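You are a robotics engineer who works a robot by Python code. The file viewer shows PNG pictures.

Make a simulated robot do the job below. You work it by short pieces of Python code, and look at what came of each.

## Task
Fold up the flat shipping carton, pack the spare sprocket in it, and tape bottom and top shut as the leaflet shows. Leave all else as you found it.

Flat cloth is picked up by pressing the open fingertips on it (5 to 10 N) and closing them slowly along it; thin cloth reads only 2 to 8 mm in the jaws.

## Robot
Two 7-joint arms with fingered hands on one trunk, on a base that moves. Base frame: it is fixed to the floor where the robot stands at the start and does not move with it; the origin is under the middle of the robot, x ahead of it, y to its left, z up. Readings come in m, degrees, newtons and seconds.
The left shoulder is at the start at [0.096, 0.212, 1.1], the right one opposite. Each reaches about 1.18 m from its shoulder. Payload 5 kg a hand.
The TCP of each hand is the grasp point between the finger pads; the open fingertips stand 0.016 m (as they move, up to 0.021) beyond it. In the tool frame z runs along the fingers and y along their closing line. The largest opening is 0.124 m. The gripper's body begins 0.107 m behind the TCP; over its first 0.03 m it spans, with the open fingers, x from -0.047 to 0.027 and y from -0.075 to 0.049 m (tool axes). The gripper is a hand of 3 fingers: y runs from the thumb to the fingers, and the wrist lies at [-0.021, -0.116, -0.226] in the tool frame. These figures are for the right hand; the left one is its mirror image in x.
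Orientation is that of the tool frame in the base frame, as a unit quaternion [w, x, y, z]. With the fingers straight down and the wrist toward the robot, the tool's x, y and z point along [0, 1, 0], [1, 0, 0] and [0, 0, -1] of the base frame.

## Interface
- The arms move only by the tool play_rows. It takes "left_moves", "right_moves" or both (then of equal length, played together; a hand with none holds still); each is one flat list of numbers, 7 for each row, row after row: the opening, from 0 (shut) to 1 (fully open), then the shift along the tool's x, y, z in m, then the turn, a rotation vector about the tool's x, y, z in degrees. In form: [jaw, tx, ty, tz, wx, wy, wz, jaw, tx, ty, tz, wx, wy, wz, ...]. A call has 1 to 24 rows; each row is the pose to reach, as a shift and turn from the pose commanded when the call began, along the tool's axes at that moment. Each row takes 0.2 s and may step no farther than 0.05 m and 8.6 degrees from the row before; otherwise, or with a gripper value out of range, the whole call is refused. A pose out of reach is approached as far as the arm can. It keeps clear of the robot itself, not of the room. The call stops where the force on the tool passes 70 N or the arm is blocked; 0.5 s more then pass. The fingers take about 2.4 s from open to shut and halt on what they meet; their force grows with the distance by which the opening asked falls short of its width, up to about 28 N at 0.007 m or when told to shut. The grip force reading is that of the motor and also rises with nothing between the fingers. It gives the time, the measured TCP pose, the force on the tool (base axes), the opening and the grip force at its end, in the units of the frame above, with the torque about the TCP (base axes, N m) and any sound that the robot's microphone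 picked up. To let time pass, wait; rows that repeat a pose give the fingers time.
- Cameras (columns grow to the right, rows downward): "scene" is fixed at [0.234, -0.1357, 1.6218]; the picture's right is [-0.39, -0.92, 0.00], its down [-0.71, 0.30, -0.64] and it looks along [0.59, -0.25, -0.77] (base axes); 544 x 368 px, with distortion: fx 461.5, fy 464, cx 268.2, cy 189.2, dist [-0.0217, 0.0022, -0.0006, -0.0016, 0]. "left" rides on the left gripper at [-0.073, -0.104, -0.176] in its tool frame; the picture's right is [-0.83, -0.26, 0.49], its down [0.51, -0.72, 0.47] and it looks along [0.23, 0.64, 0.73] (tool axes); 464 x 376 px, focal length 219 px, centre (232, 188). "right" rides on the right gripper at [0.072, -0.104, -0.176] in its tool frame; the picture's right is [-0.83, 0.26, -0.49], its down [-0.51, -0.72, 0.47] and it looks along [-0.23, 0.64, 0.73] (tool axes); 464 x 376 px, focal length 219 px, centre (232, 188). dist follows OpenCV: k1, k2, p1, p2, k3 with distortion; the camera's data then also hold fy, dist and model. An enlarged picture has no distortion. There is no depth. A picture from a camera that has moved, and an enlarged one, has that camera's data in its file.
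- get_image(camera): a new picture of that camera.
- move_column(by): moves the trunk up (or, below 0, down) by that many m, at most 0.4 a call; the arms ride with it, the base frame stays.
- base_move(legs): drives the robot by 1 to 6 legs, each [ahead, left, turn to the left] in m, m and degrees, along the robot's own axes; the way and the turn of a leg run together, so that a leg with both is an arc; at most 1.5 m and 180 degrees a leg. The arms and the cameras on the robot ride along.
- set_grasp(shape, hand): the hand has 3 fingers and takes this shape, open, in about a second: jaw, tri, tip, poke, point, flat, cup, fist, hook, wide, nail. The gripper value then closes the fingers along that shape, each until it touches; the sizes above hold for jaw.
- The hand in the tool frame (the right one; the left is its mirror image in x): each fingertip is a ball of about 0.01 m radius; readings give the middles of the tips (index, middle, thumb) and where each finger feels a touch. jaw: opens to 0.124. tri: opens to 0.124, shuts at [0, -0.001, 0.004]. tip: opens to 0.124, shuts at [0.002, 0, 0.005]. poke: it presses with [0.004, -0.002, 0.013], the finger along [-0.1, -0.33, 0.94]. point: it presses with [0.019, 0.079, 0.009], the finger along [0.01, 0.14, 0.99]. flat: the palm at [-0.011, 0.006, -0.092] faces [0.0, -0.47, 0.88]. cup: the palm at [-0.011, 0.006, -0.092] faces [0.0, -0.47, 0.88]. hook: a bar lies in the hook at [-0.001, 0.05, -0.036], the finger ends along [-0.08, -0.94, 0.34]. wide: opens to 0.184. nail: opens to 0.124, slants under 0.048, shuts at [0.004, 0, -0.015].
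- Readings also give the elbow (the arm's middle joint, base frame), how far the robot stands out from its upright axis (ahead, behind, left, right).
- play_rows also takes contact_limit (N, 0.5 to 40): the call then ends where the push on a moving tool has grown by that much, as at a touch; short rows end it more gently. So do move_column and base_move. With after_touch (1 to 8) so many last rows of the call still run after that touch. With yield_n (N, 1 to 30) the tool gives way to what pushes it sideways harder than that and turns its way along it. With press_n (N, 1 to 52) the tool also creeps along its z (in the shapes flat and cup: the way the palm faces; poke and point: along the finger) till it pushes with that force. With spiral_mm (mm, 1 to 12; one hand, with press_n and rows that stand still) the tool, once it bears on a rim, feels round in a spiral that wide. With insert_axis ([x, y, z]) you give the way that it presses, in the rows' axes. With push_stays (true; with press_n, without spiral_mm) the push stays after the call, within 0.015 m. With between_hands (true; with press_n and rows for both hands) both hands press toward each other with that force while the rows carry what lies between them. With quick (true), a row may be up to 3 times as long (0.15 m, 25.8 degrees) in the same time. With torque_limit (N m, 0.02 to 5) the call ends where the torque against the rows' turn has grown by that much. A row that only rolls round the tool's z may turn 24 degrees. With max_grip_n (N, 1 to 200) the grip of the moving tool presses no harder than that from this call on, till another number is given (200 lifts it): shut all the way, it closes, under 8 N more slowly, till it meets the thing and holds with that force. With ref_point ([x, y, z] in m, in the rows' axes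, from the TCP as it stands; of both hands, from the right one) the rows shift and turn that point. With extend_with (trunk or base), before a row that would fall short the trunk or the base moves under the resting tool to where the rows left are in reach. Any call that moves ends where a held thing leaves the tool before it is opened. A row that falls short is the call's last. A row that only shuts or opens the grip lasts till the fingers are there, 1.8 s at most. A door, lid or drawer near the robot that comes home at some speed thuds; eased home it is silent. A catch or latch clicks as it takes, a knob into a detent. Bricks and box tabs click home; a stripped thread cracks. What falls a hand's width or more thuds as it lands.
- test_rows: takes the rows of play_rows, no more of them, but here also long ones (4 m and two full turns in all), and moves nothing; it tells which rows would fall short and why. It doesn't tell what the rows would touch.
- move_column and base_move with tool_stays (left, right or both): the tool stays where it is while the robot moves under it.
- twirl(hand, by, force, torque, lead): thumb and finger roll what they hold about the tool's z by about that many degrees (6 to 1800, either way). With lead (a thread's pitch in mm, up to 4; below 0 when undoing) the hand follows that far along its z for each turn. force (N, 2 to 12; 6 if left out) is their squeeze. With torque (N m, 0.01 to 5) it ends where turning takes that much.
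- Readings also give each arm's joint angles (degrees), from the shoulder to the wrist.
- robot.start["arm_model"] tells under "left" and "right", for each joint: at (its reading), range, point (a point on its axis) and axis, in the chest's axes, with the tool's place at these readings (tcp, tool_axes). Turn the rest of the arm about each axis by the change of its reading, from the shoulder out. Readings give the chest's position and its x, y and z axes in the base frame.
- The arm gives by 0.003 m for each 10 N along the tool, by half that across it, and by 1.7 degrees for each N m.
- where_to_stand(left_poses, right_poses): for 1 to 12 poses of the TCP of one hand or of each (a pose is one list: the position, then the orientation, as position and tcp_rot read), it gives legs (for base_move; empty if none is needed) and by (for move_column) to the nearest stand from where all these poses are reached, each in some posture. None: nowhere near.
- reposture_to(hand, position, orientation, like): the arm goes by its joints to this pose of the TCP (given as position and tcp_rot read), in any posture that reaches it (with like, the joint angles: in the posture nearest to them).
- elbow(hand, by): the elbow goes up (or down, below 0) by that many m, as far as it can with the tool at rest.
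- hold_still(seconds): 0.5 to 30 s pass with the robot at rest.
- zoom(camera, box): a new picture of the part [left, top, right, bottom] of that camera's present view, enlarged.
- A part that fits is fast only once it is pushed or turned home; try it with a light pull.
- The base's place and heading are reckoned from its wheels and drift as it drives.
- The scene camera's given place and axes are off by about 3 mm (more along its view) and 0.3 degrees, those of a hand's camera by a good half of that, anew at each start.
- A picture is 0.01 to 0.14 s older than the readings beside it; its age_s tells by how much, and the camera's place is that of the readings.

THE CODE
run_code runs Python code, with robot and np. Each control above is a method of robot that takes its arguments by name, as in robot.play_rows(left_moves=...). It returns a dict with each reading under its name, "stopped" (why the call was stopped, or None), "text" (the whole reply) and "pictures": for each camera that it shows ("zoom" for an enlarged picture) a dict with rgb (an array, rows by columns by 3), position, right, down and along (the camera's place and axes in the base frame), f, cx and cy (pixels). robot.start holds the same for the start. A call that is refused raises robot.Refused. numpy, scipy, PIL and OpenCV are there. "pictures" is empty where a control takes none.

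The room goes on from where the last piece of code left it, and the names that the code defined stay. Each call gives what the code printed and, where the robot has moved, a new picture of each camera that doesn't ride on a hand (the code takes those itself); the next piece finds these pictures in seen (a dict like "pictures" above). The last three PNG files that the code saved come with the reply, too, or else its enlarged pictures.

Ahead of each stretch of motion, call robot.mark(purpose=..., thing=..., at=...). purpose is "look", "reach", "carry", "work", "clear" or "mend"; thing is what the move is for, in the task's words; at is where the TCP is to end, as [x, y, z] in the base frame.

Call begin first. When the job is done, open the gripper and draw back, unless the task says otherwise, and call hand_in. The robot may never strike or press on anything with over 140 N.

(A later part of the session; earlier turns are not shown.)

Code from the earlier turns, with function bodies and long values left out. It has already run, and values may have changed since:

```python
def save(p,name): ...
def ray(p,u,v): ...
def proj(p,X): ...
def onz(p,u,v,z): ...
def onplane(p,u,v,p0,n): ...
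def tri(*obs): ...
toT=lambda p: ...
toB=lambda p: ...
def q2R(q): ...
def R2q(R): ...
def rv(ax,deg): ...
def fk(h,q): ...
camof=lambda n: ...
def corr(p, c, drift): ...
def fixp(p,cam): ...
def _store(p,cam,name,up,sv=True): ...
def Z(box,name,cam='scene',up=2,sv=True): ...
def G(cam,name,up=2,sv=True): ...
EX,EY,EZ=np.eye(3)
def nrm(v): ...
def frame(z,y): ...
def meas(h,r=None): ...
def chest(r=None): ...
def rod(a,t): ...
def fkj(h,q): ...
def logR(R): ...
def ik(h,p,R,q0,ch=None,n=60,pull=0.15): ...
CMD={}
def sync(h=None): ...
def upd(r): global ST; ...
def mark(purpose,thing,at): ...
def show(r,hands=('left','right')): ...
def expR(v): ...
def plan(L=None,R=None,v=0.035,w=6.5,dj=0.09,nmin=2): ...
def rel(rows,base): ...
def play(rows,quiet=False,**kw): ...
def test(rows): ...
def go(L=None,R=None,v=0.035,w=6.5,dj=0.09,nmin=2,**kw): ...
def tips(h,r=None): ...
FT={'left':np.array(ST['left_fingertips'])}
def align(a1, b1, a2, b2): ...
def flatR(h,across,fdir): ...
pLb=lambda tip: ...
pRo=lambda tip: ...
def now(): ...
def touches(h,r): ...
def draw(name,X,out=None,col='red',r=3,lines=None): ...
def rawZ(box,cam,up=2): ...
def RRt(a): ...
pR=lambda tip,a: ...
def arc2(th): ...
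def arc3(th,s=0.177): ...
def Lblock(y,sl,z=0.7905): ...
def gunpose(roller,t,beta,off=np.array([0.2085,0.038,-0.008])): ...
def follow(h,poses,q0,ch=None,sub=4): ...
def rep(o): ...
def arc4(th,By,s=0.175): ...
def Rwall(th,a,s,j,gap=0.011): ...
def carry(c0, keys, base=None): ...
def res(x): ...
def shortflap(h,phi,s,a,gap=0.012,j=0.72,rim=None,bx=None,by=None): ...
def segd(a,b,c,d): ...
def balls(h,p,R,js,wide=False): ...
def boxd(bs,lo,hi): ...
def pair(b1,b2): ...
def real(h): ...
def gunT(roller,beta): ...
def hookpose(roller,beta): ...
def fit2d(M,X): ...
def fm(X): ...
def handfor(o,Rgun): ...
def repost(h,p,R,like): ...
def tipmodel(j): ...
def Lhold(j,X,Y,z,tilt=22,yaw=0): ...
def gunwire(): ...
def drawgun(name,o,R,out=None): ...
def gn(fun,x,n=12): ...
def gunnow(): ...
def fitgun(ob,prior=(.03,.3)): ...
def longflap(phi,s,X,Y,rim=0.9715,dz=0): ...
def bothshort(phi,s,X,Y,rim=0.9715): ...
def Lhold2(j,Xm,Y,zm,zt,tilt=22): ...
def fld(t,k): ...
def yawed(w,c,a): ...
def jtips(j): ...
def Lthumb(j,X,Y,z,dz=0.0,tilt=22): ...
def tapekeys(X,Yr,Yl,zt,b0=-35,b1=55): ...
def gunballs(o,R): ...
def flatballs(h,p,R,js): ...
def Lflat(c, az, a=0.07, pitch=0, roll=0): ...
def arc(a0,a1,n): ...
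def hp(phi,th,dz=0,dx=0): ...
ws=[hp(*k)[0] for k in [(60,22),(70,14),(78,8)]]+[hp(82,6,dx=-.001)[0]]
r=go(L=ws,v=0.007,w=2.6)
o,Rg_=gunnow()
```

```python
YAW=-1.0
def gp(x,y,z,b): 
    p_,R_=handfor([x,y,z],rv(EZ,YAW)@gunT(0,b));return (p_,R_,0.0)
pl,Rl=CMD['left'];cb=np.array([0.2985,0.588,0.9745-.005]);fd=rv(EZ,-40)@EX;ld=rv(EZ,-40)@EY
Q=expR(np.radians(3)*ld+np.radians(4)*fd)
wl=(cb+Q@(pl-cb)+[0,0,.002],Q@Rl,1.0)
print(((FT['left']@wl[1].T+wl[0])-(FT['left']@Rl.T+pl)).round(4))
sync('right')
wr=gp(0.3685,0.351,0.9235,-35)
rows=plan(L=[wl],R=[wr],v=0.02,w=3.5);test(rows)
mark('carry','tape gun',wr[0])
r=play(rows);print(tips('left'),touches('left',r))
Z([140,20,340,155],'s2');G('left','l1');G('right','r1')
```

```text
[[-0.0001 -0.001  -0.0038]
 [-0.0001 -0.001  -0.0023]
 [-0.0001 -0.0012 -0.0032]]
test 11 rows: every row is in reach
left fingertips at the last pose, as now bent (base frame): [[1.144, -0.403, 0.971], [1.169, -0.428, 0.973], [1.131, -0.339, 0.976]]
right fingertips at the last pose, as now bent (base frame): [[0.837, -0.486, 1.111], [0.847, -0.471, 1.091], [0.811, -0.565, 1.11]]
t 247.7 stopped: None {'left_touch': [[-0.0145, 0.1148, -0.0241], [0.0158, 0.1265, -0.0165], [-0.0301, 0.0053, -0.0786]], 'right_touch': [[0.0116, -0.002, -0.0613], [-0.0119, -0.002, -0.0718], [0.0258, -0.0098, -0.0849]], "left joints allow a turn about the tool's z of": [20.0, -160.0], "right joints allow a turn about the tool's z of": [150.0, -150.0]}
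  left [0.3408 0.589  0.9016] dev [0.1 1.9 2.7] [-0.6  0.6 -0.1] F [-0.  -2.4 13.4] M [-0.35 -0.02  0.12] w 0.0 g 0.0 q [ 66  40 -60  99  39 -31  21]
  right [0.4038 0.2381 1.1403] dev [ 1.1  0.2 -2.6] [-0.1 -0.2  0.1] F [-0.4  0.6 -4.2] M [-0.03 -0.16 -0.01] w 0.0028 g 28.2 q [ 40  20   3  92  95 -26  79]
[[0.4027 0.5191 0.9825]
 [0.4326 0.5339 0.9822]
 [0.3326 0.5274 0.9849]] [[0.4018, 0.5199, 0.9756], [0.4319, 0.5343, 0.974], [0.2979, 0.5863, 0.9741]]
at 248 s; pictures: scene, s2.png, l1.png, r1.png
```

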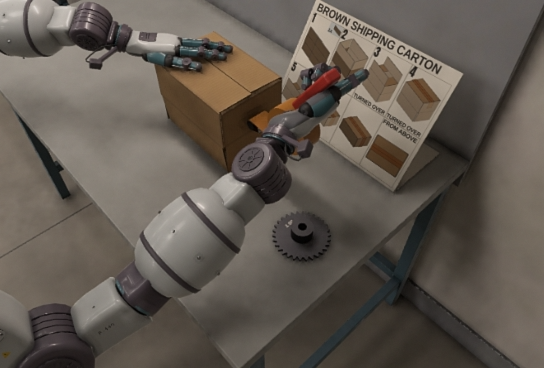

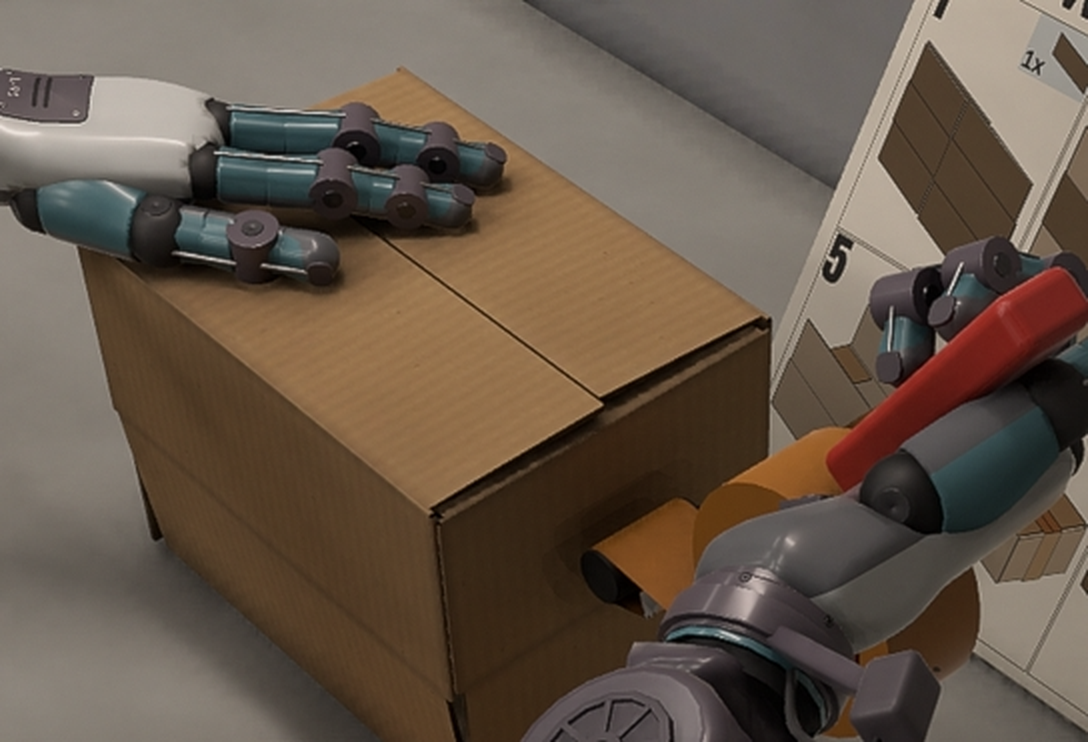

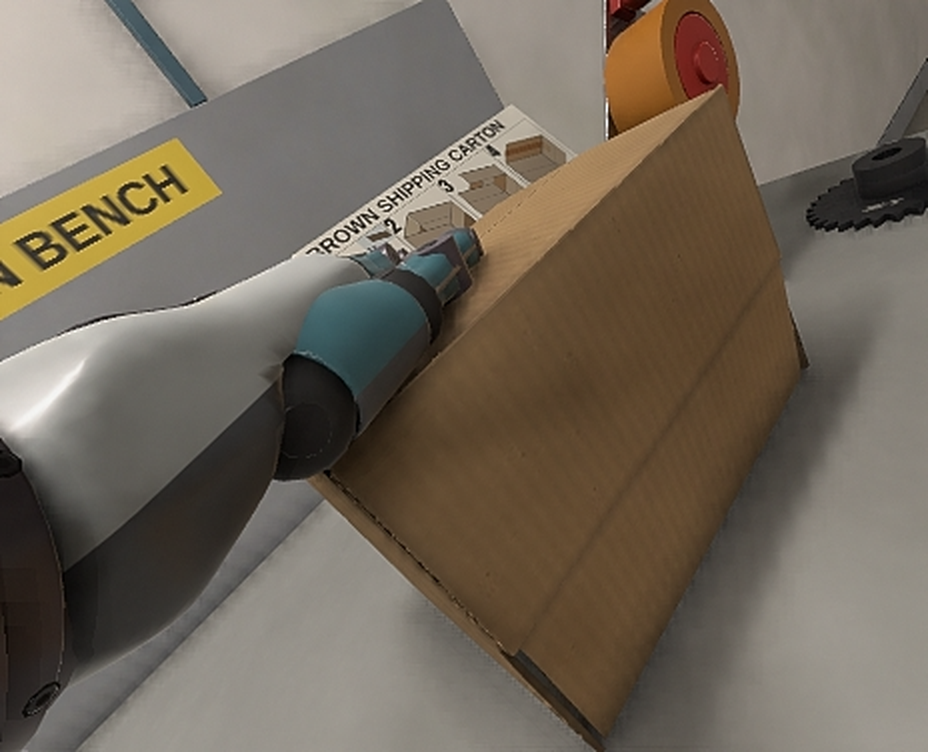

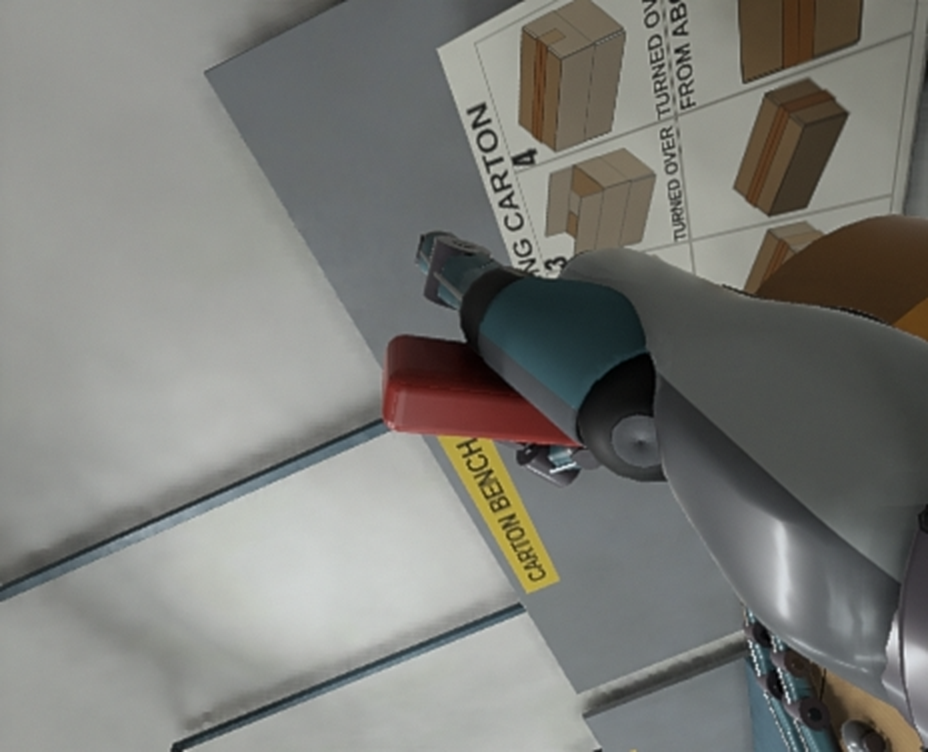

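```python
Z([215,60,345,150],'s3');Z([290,0,390,80],'l3','left')
o,Rg_=gunnow();print(o);drawgun('s3',o,Rg_,'s4');drawgun('l3',o,Rg_,'l4')
```

```text
[0.3702 0.3507 0.9205]
at 248 s; pictures: l3.png, s4.png, l4.png
```

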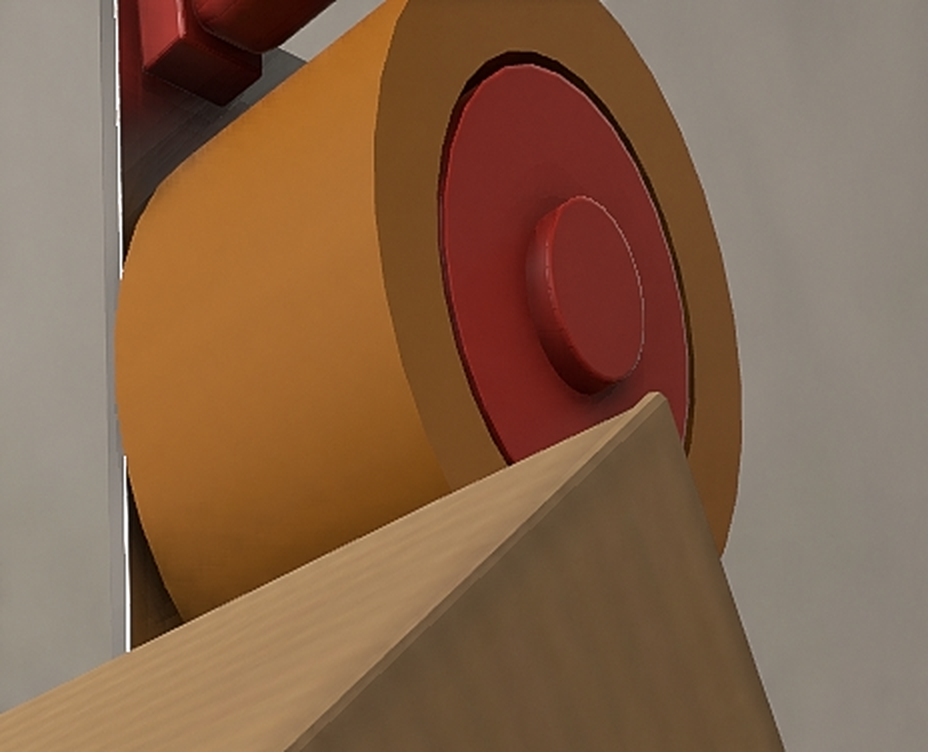

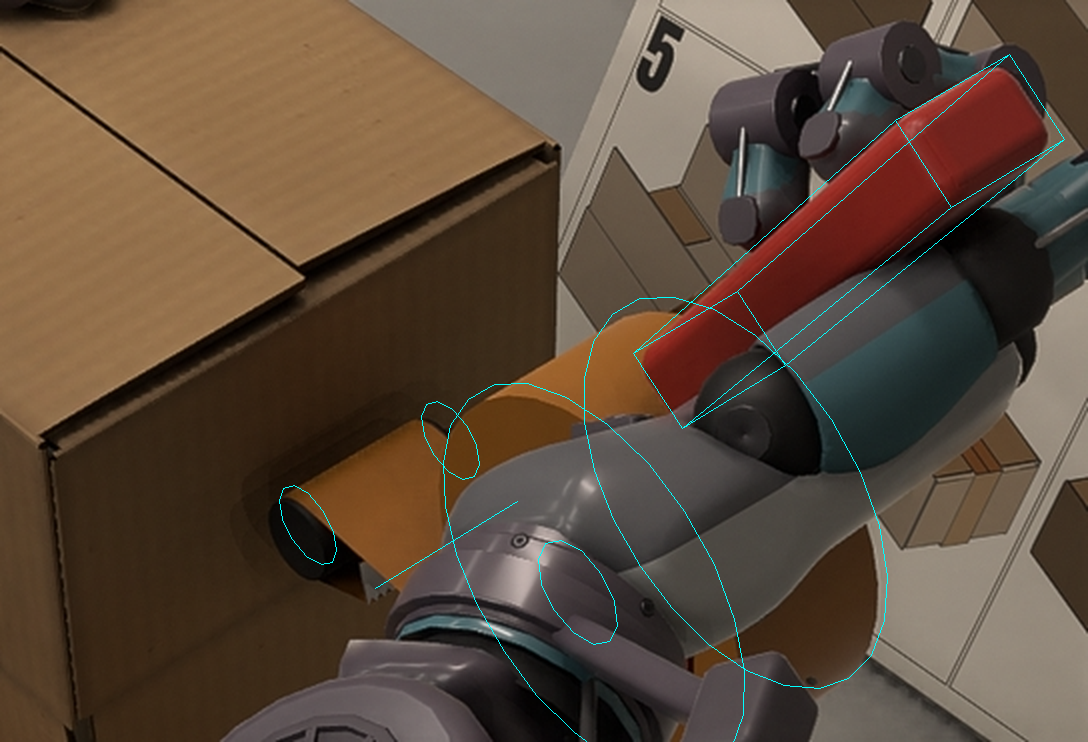

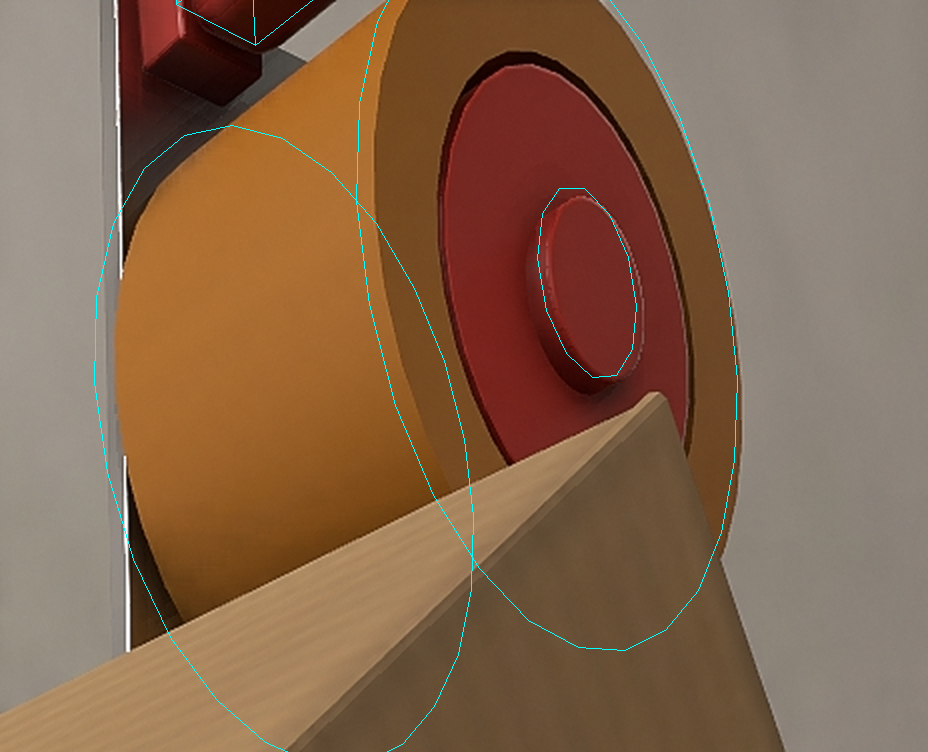

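```python
o,Rg_=fitgun([('roller','s3',298,539),('blade','s3',369,602),('hub','l3',595,289),('end','s3',981,135)],prior=(.004,.02))
print(o,Rg_.round(3))
pr,Rr=meas('right');GT=Rr.T@Rg_;GO=Rr.T@(o-pr)
print('seam R',onz('s3',304,277,.9755),'endwall',onz('s3',55,455,.968),onz('s3',555,165,.968),'seam mid',onz('s2',372,232,.9755),'farL',onz('s2',401,68,.9735))
drawgun('s3',o,Rg_,'s4')
```

```text
shift [-0.0033  0.     -0.0024] turn [-0.2  0.3  0.9] res mm [0.6 0.5 0.9 0.2]
[0.367  0.3507 0.9181] [[-0.002 -0.     1.   ]
 [ 0.569  0.822  0.001]
 [-0.822  0.569 -0.002]]
seam R [0.3687 0.3785 0.9755] endwall [0.2796 0.3746 0.968 ] [0.4588 0.3755 0.968 ] seam mid [0.373  0.5384 0.9755] farL [0.4662 0.637  0.9735]
at 248 s; pictures: s4.png
```

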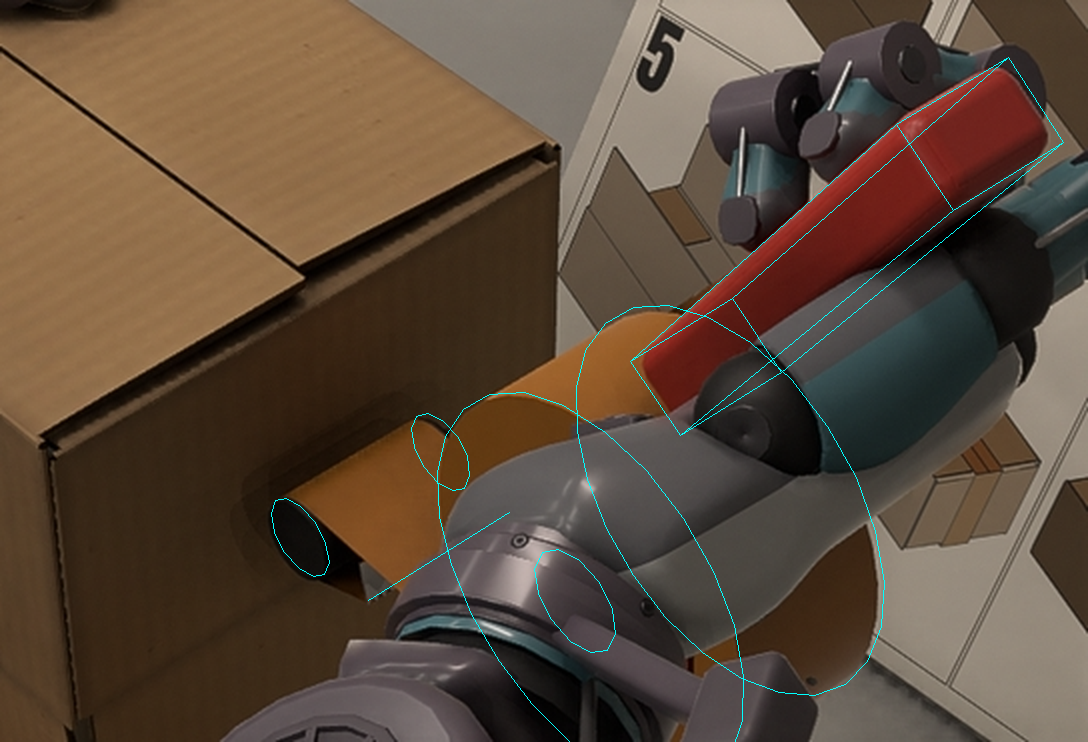

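```python
sync('right');YAW=0.0
wr=gp(0.3685,0.369,0.921,-35)
mark('work','tape on the bottom seam',wr[0])
r=go(R=[wr],v=0.003);show(r,['left']);print(gunnow()[0],touches('right',r))
Z([215,60,305,120],'s3');o,Rg_=gunnow();drawgun('s3',o,Rg_,'s4')
```

```text
t 249.9 stopped: None {'left_touch': [[-0.0161, 0.1137, -0.0225], [0.0147, 0.1271, -0.0161], [-0.0309, 0.0038, -0.0786]], 'right_touch': [[0.0131, -0.0017, -0.0598], [-0.0117, -0.002, -0.0712], [0.0255, -0.0115, -0.0865]], "right joints allow a turn about the tool's z of": [150.0, -160.0]}
  right [0.4039 0.2542 1.1443] dev [-1.  -1.1  1.6] [-1.1 -0.   0.4] F [-0.7 -3.4 -4.5] M [-0.73 -0.13  0.17] w 0.0028 g 27.8 q [ 41  20   2  93  92 -24  81]
t 249.9 stopped: None {'left_touch': [[-0.0161, 0.1137, -0.0225], [0.0147, 0.1271, -0.0161], [-0.0309, 0.0038, -0.0786]], 'right_touch': [[0.0131, -0.0017, -0.0598], [-0.0117, -0.002, -0.0712], [0.0255, -0.0115, -0.0865]], "right joints allow a turn about the tool's z of": [150.0, -160.0]}
  left [0.3412 0.5892 0.9011] dev [0.5 2.1 2.2] [-0.3  0.4 -0.1] F [ 1.6 -1.4 12.3] M [-0.4  -0.    0.15] w 0.119 g 0.0 q [ 66  40 -59 100  38 -31  22]
[0.3669 0.3633 0.9204] [[0.3762, 0.2101, 1.112], [0.366, 0.2239, 1.0908], [0.3573, 0.1863, 1.1056]]
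at 250 s; pictures: scene, s3.png, s4.png
```

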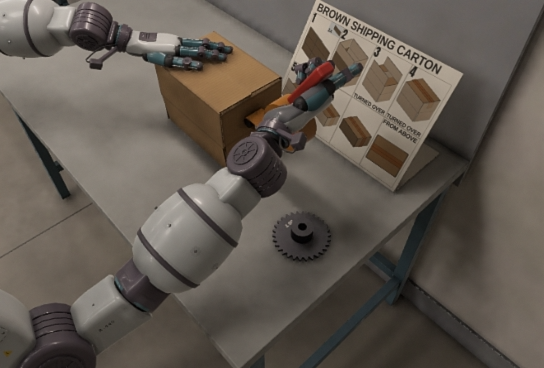

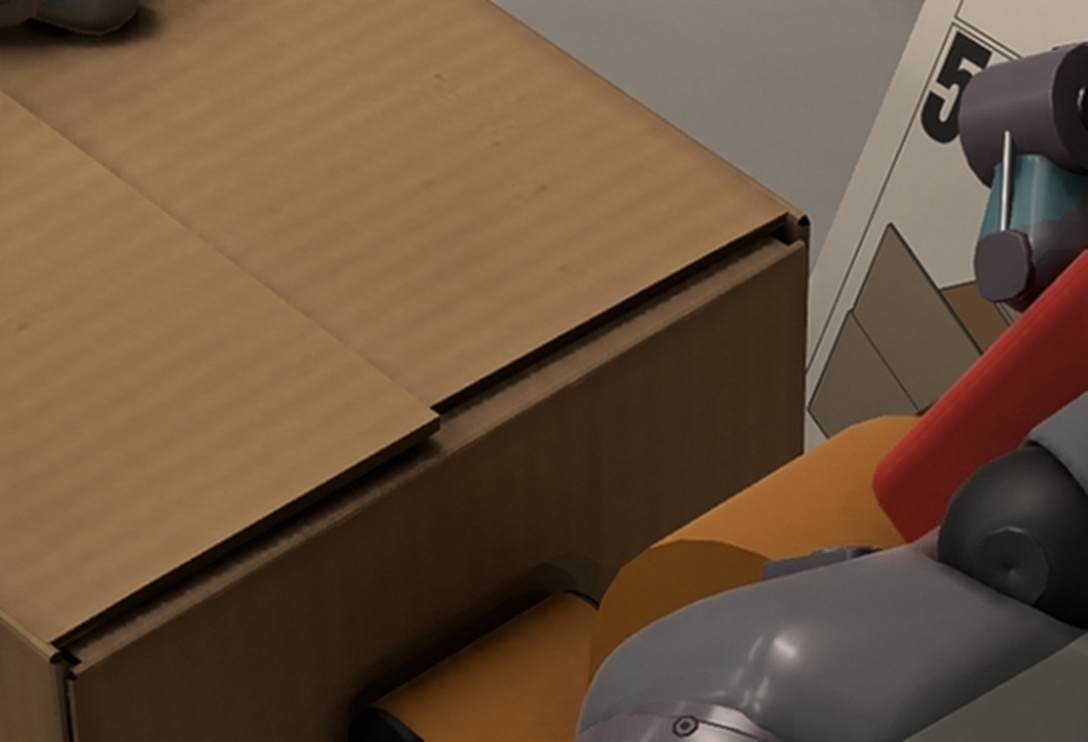

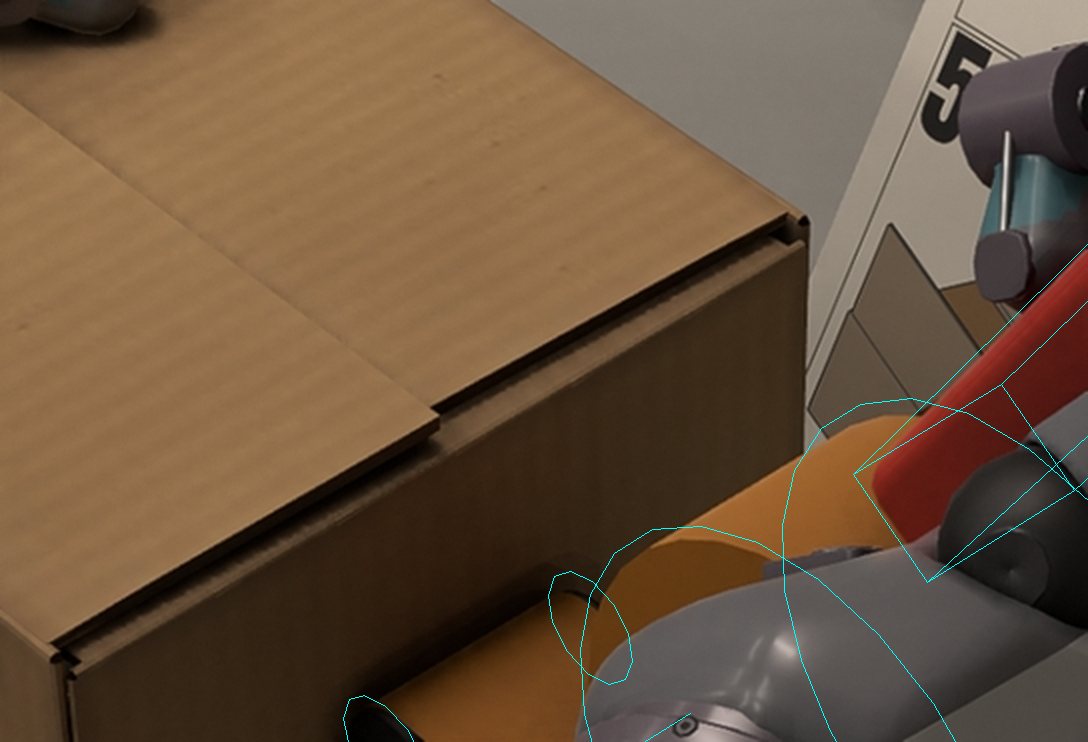

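```python
wr=gp(0.369,0.371,0.956,-28)
pl,Rl=CMD['left']
r=go(L=[(pl+[0,0,-.002],Rl,1.0)],R=[wr],v=0.005,w=2);print(gunnow()[0],touches('right',r),touches('left',r))
Z([215,70,305,160],'s3');o,Rg_=gunnow();drawgun('s3',o,Rg_,'s4');G('left','l1')
```

```text
t 253.0 stopped: None {'left_touch': [[-0.0175, 0.1152, -0.0232], [0.0139, 0.1273, -0.0172], [-0.0308, 0.0047, -0.0804]], 'right_touch': [[0.0125, -0.0022, -0.061], [-0.0115, -0.0028, -0.0719], [0.0249, -0.0105, -0.0849]], "left joints allow a turn about the tool's z of": [20.0, -160.0], "right joints allow a turn about the tool's z of": [150.0, -360.0], 'heard': 'rip'}
  left [0.3417 0.5894 0.9014] dev [1.  2.3 4.5] [-0.7  0.7 -0.2] F [-0.2  0.8 14.5] M [-0.48 -0.02  0.17] w 0.119 g 0.1 q [ 66  40 -60  99  38 -31  21]
  right [0.4042 0.2838 1.1906] dev [-1.1 -1.2  0.7] [-1.2  0.2  0.3] F [ 0.3 -4.2 -3.7] M [-0.82 -0.11  0.19] w 0.0027 g 28.0 q [ 43  24  -3  97  76 -24  96]
[0.3668 0.3646 0.955 ] [[0.3754, 0.2359, 1.1632], [0.3652, 0.2468, 1.1414], [0.359, 0.2131, 1.1608]] [[0.4015, 0.5176, 0.9747], [0.432, 0.533, 0.9746], [0.2975, 0.5872, 0.9754]]
at 253 s; pictures: scene, s3.png, s4.png, l1.png
```

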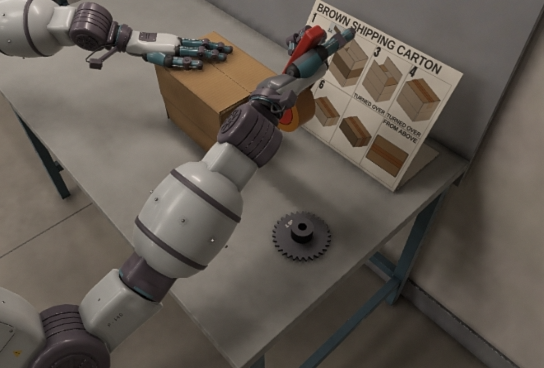

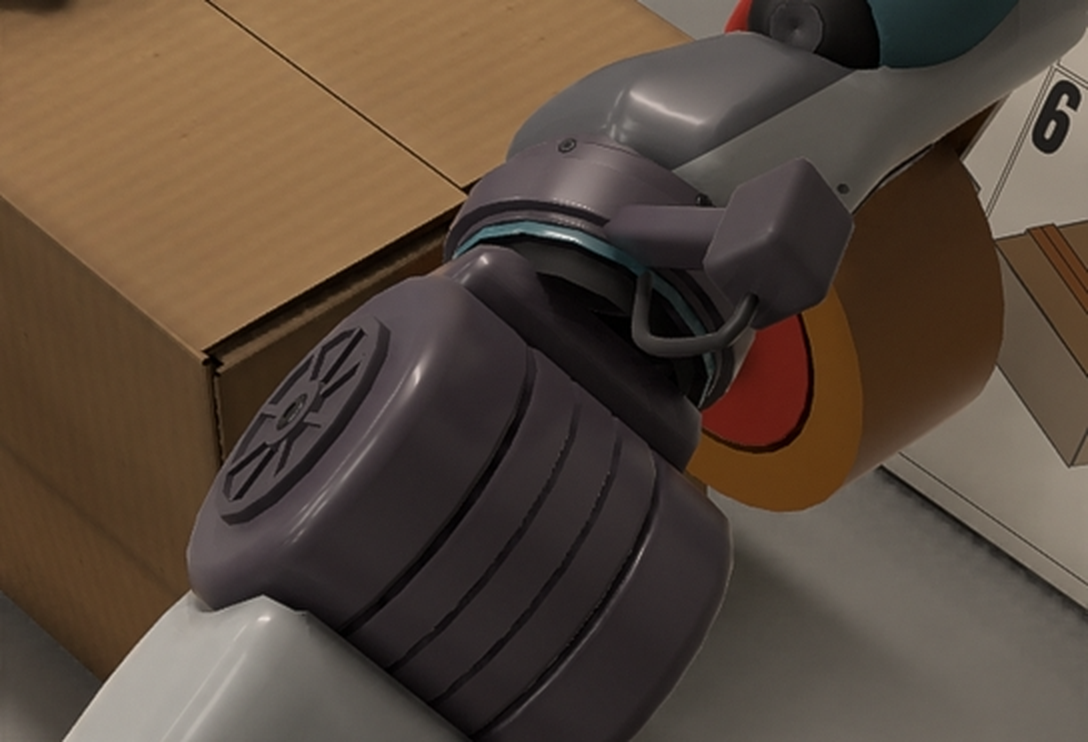

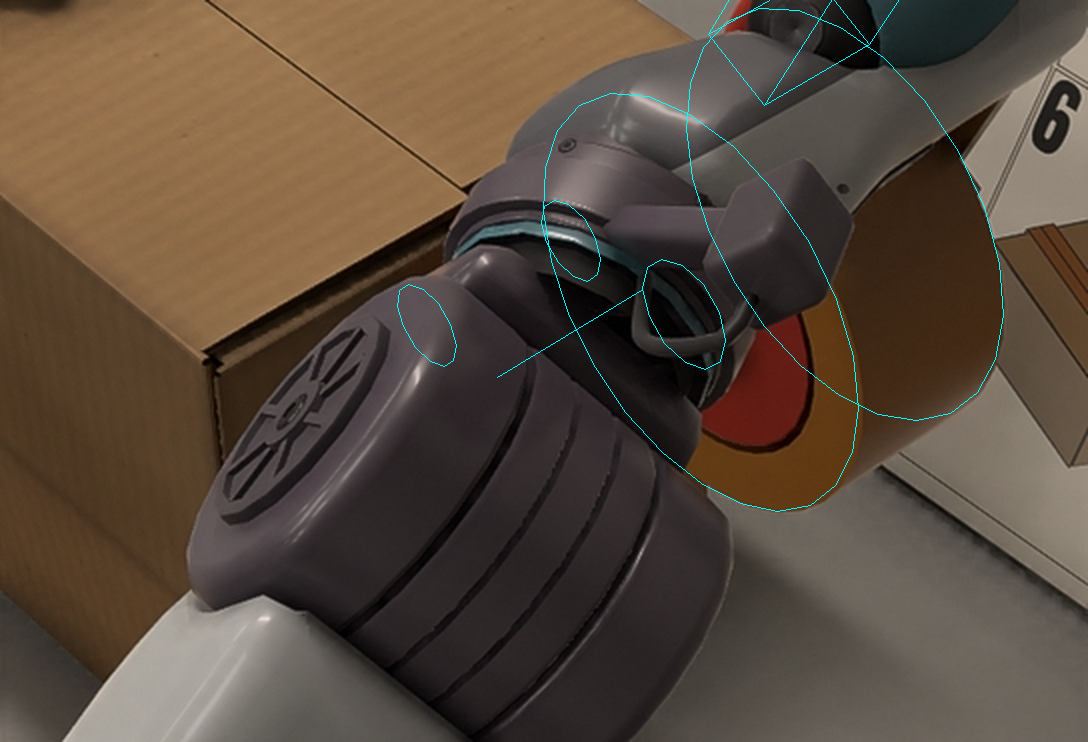

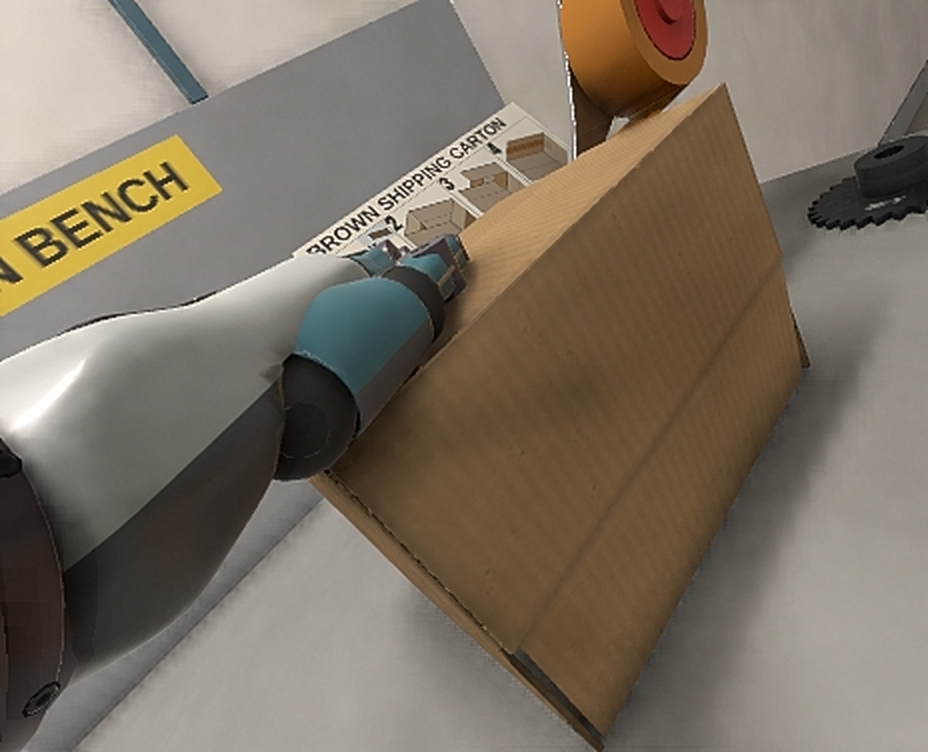

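```python
ws=[gp(.370,.372,.970,-22),gp(.370,.376,.979,-16),gp(.370,.383,.9825,-10)]
YAW=-1.3
ws+=[gp(.3705,.40,.9835,-2),gp(.371,.425,.9835,6)]
mark('work','tape on the bottom seam',ws[-1][0])
r=go(R=ws,v=0.01,w=2.2);show(r,['left']);print(gunnow()[0],touches('right',r))
Z([190,40,310,150],'s3');G('left','l1');G('right','r1')
```

```text
t 258.1 stopped: None {'left_touch': [[-0.0155, 0.1152, -0.0231], [0.0165, 0.1286, -0.0166], [-0.0299, 0.0027, -0.0811]], 'right_touch': [[0.0122, -0.0045, -0.0625], [-0.0121, -0.0026, -0.0715], [0.0266, -0.0082, -0.0834]], "right joints allow a turn about the tool's z of": [120.0, -360.0], 'heard': 'rip, rip'}
  right [0.4082 0.4846 1.227 ] dev [-0.4  0.9  1.5] [ 0.1  0.3 -0. ] F [-0.1 -0.3 -1. ] M [ 0.2  -0.07  0.04] w 0.0025 g 27.6 q [ 53  15 -14 106  31 -45 107]
t 258.1 stopped: None {'left_touch': [[-0.0155, 0.1152, -0.0231], [0.0165, 0.1286, -0.0166], [-0.0299, 0.0027, -0.0811]], 'right_touch': [[0.0122, -0.0045, -0.0625], [-0.0121, -0.0026, -0.0715], [0.0266, -0.0082, -0.0834]], "right joints allow a turn about the tool's z of": [120.0, -360.0], 'heard': 'rip, rip'}
  left [0.3418 0.5895 0.9008] dev [1.  2.4 3.9] [-0.3  0.4 -0.2] F [-0.4  0.4 12.8] M [-0.4  -0.07  0.02] w 0.119 g 0.2 q [ 66  40 -60  99  38 -31  21]
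[0.3692 0.4263 0.9852] [[0.3752, 0.4301, 1.23], [0.368, 0.4284, 1.2051], [0.364, 0.41, 1.2413]]
at 258 s; pictures: scene, s3.png, l1.png, r1.png
```

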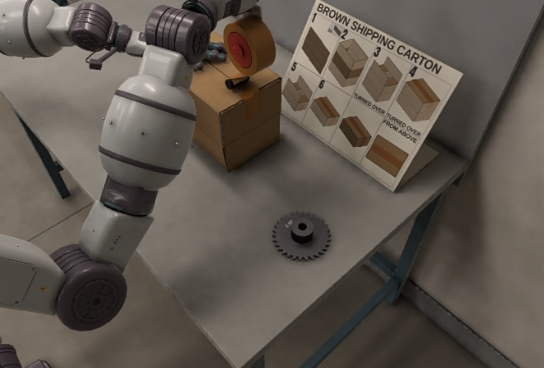

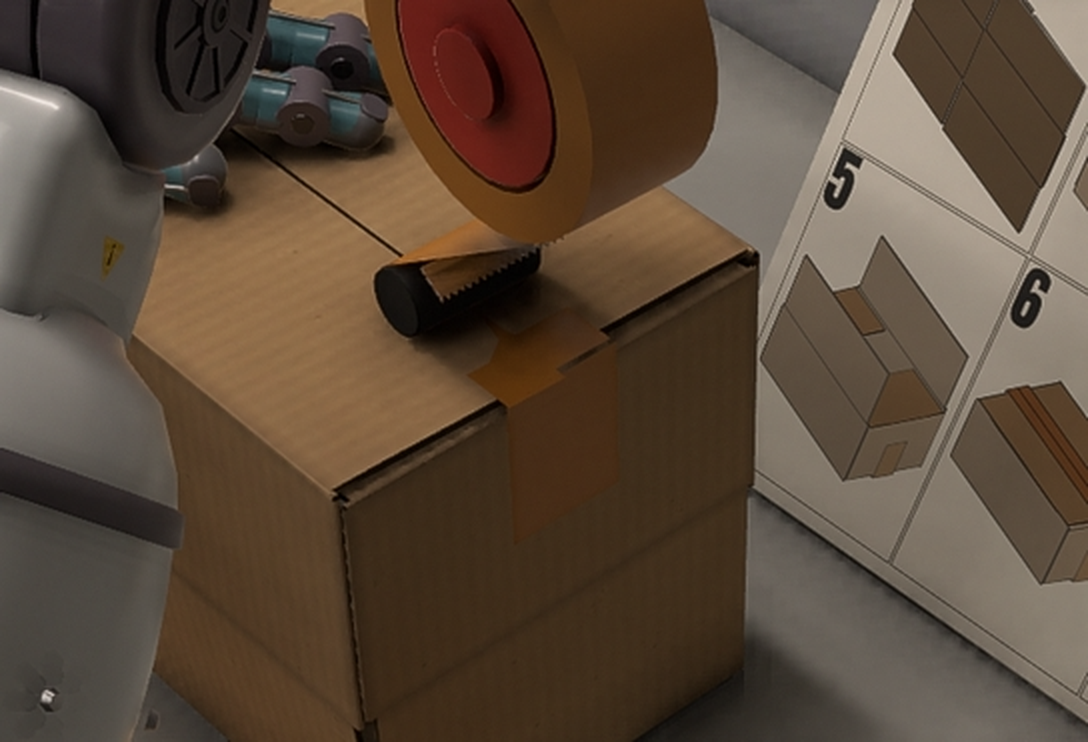

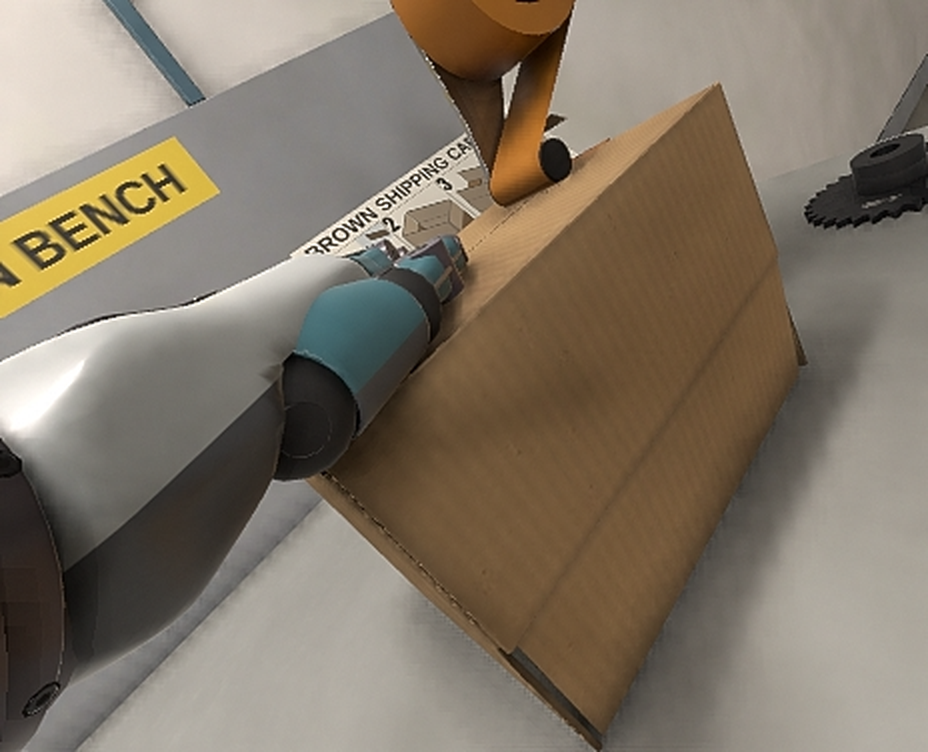

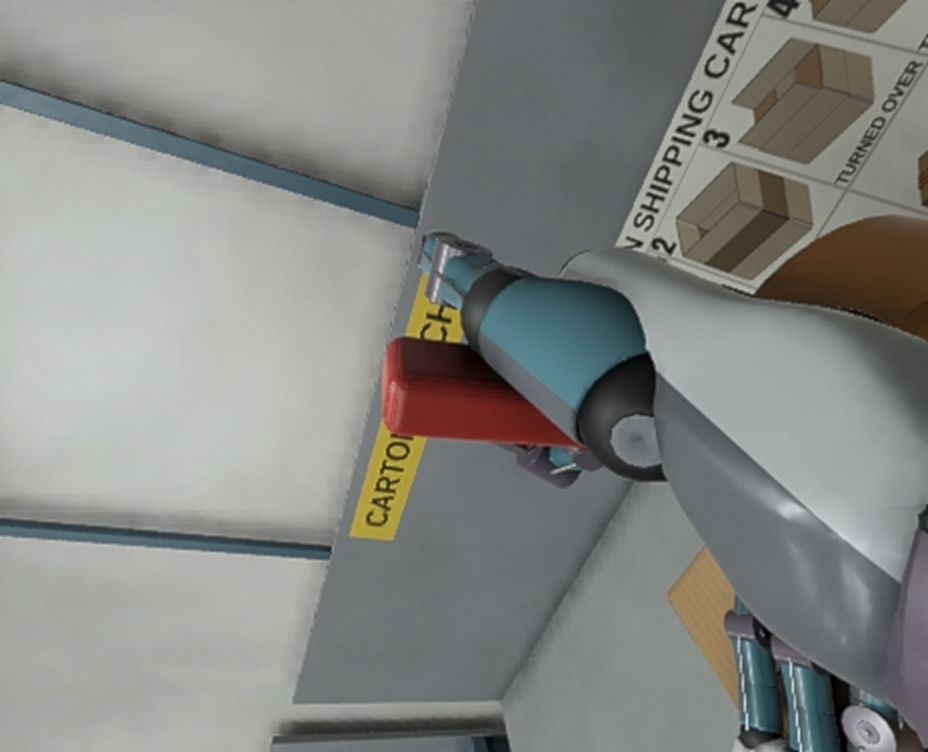

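```python
Z([228,66,272,104],'s4');Z([235,50,315,115],'l3','left')
o,Rg_=gunnow();drawgun('l3',o,Rg_,'l4')
```

```text
at 258 s; pictures: s4.png, l3.png, l4.png
```

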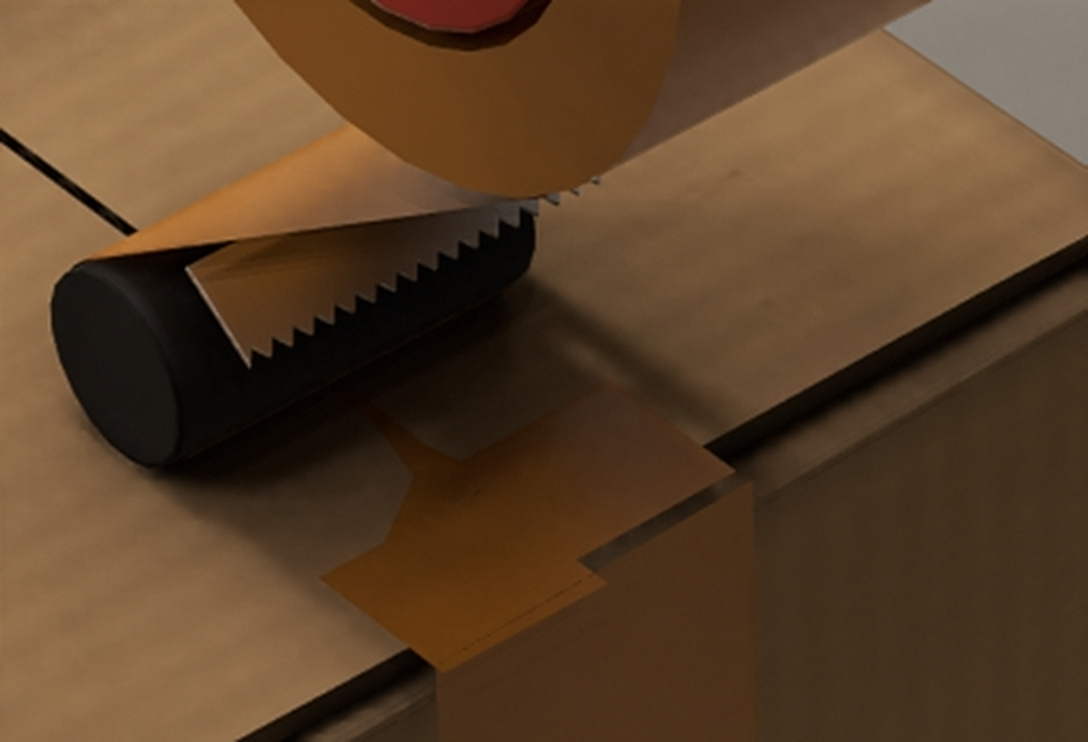

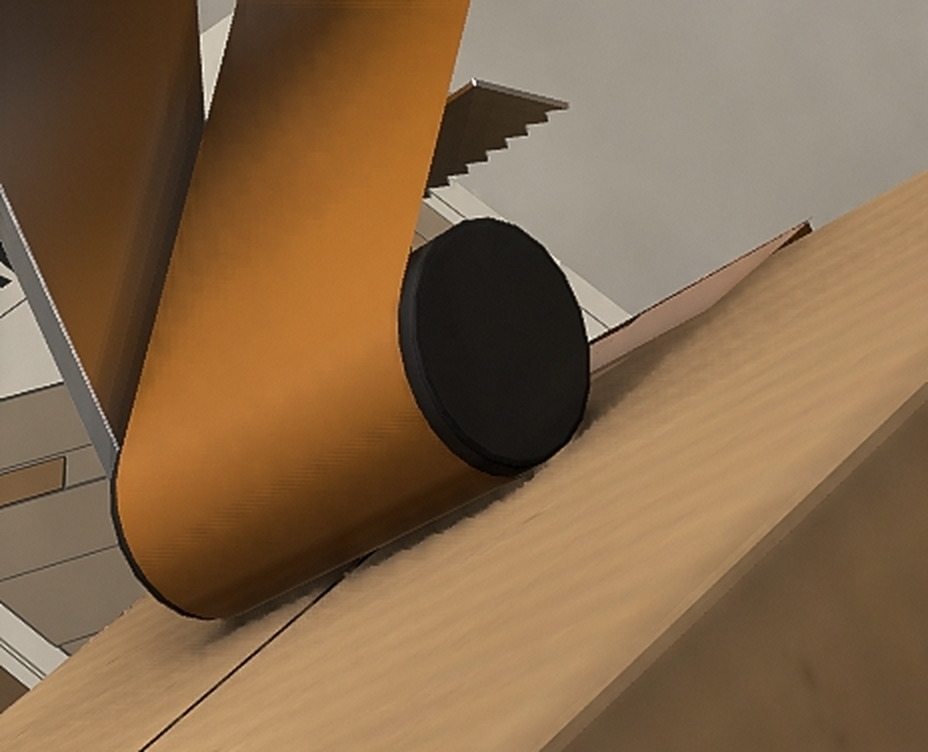

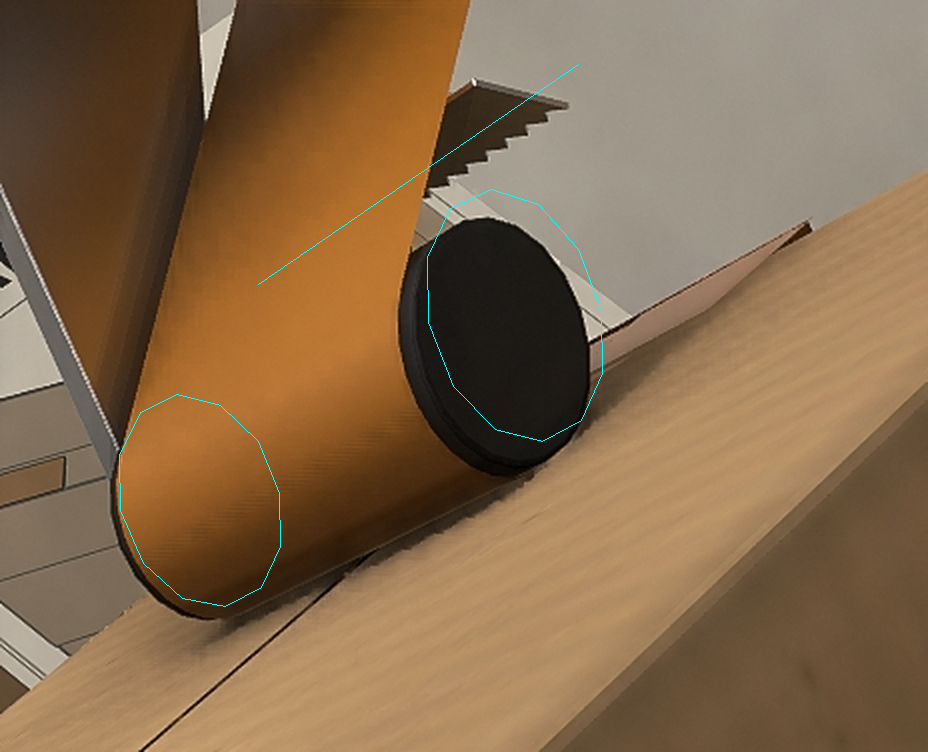

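```python
ws=[gp(.371,.427,.9805,6),gp(.3715,.45,.9805,10)]
r=go(R=ws,v=0.005,w=2.2);show(r,['left']);print(gunnow()[0],touches('right',r))
Z([215,55,285,110],'s4');Z([215,50,315,130],'l3','left')
```

```text
t 260.8 stopped: None {'left_touch': [[-0.0165, 0.1151, -0.0235], [0.0155, 0.1276, -0.0176], [-0.0316, 0.0017, -0.0813]], 'right_touch': [[0.0123, -0.0036, -0.0619], [-0.0126, -0.0032, -0.0716], [0.0259, -0.0104, -0.0841]], "right joints allow a turn about the tool's z of": [120.0, -360.0], 'heard': 'rip, rip'}
  right [0.4091 0.525  1.2209] dev [-0.4 -0.5  3.2] [-0.7  0.1  0.2] F [ 0.1 -0.7  3.2] M [-0.35  0.11  0.05] w 0.0025 g 27.7 q [ 54  13 -17 106  26 -47 106]
t 260.8 stopped: None {'left_touch': [[-0.0165, 0.1151, -0.0235], [0.0155, 0.1276, -0.0176], [-0.0316, 0.0017, -0.0813]], 'right_touch': [[0.0123, -0.0036, -0.0619], [-0.0126, -0.0032, -0.0716], [0.0259, -0.0104, -0.0841]], "right joints allow a turn about the tool's z of": [120.0, -360.0], 'heard': 'rip, rip'}
  left [0.3416 0.5899 0.9007] dev [0.8 2.8 3.8] [-0.3  0.5 -0.1] F [-1.5  1.5 13.5] M [-0.38 -0.02 -0.02] w 0.0001 g 0.1 q [ 66  40 -60  99  39 -31  21]
[0.3708 0.4465 0.9847] [[0.3773, 0.4708, 1.2283], [0.3685, 0.4672, 1.2033], [0.3628, 0.4522, 1.2412]]
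at 261 s; pictures: scene, s4.png, l3.png
```

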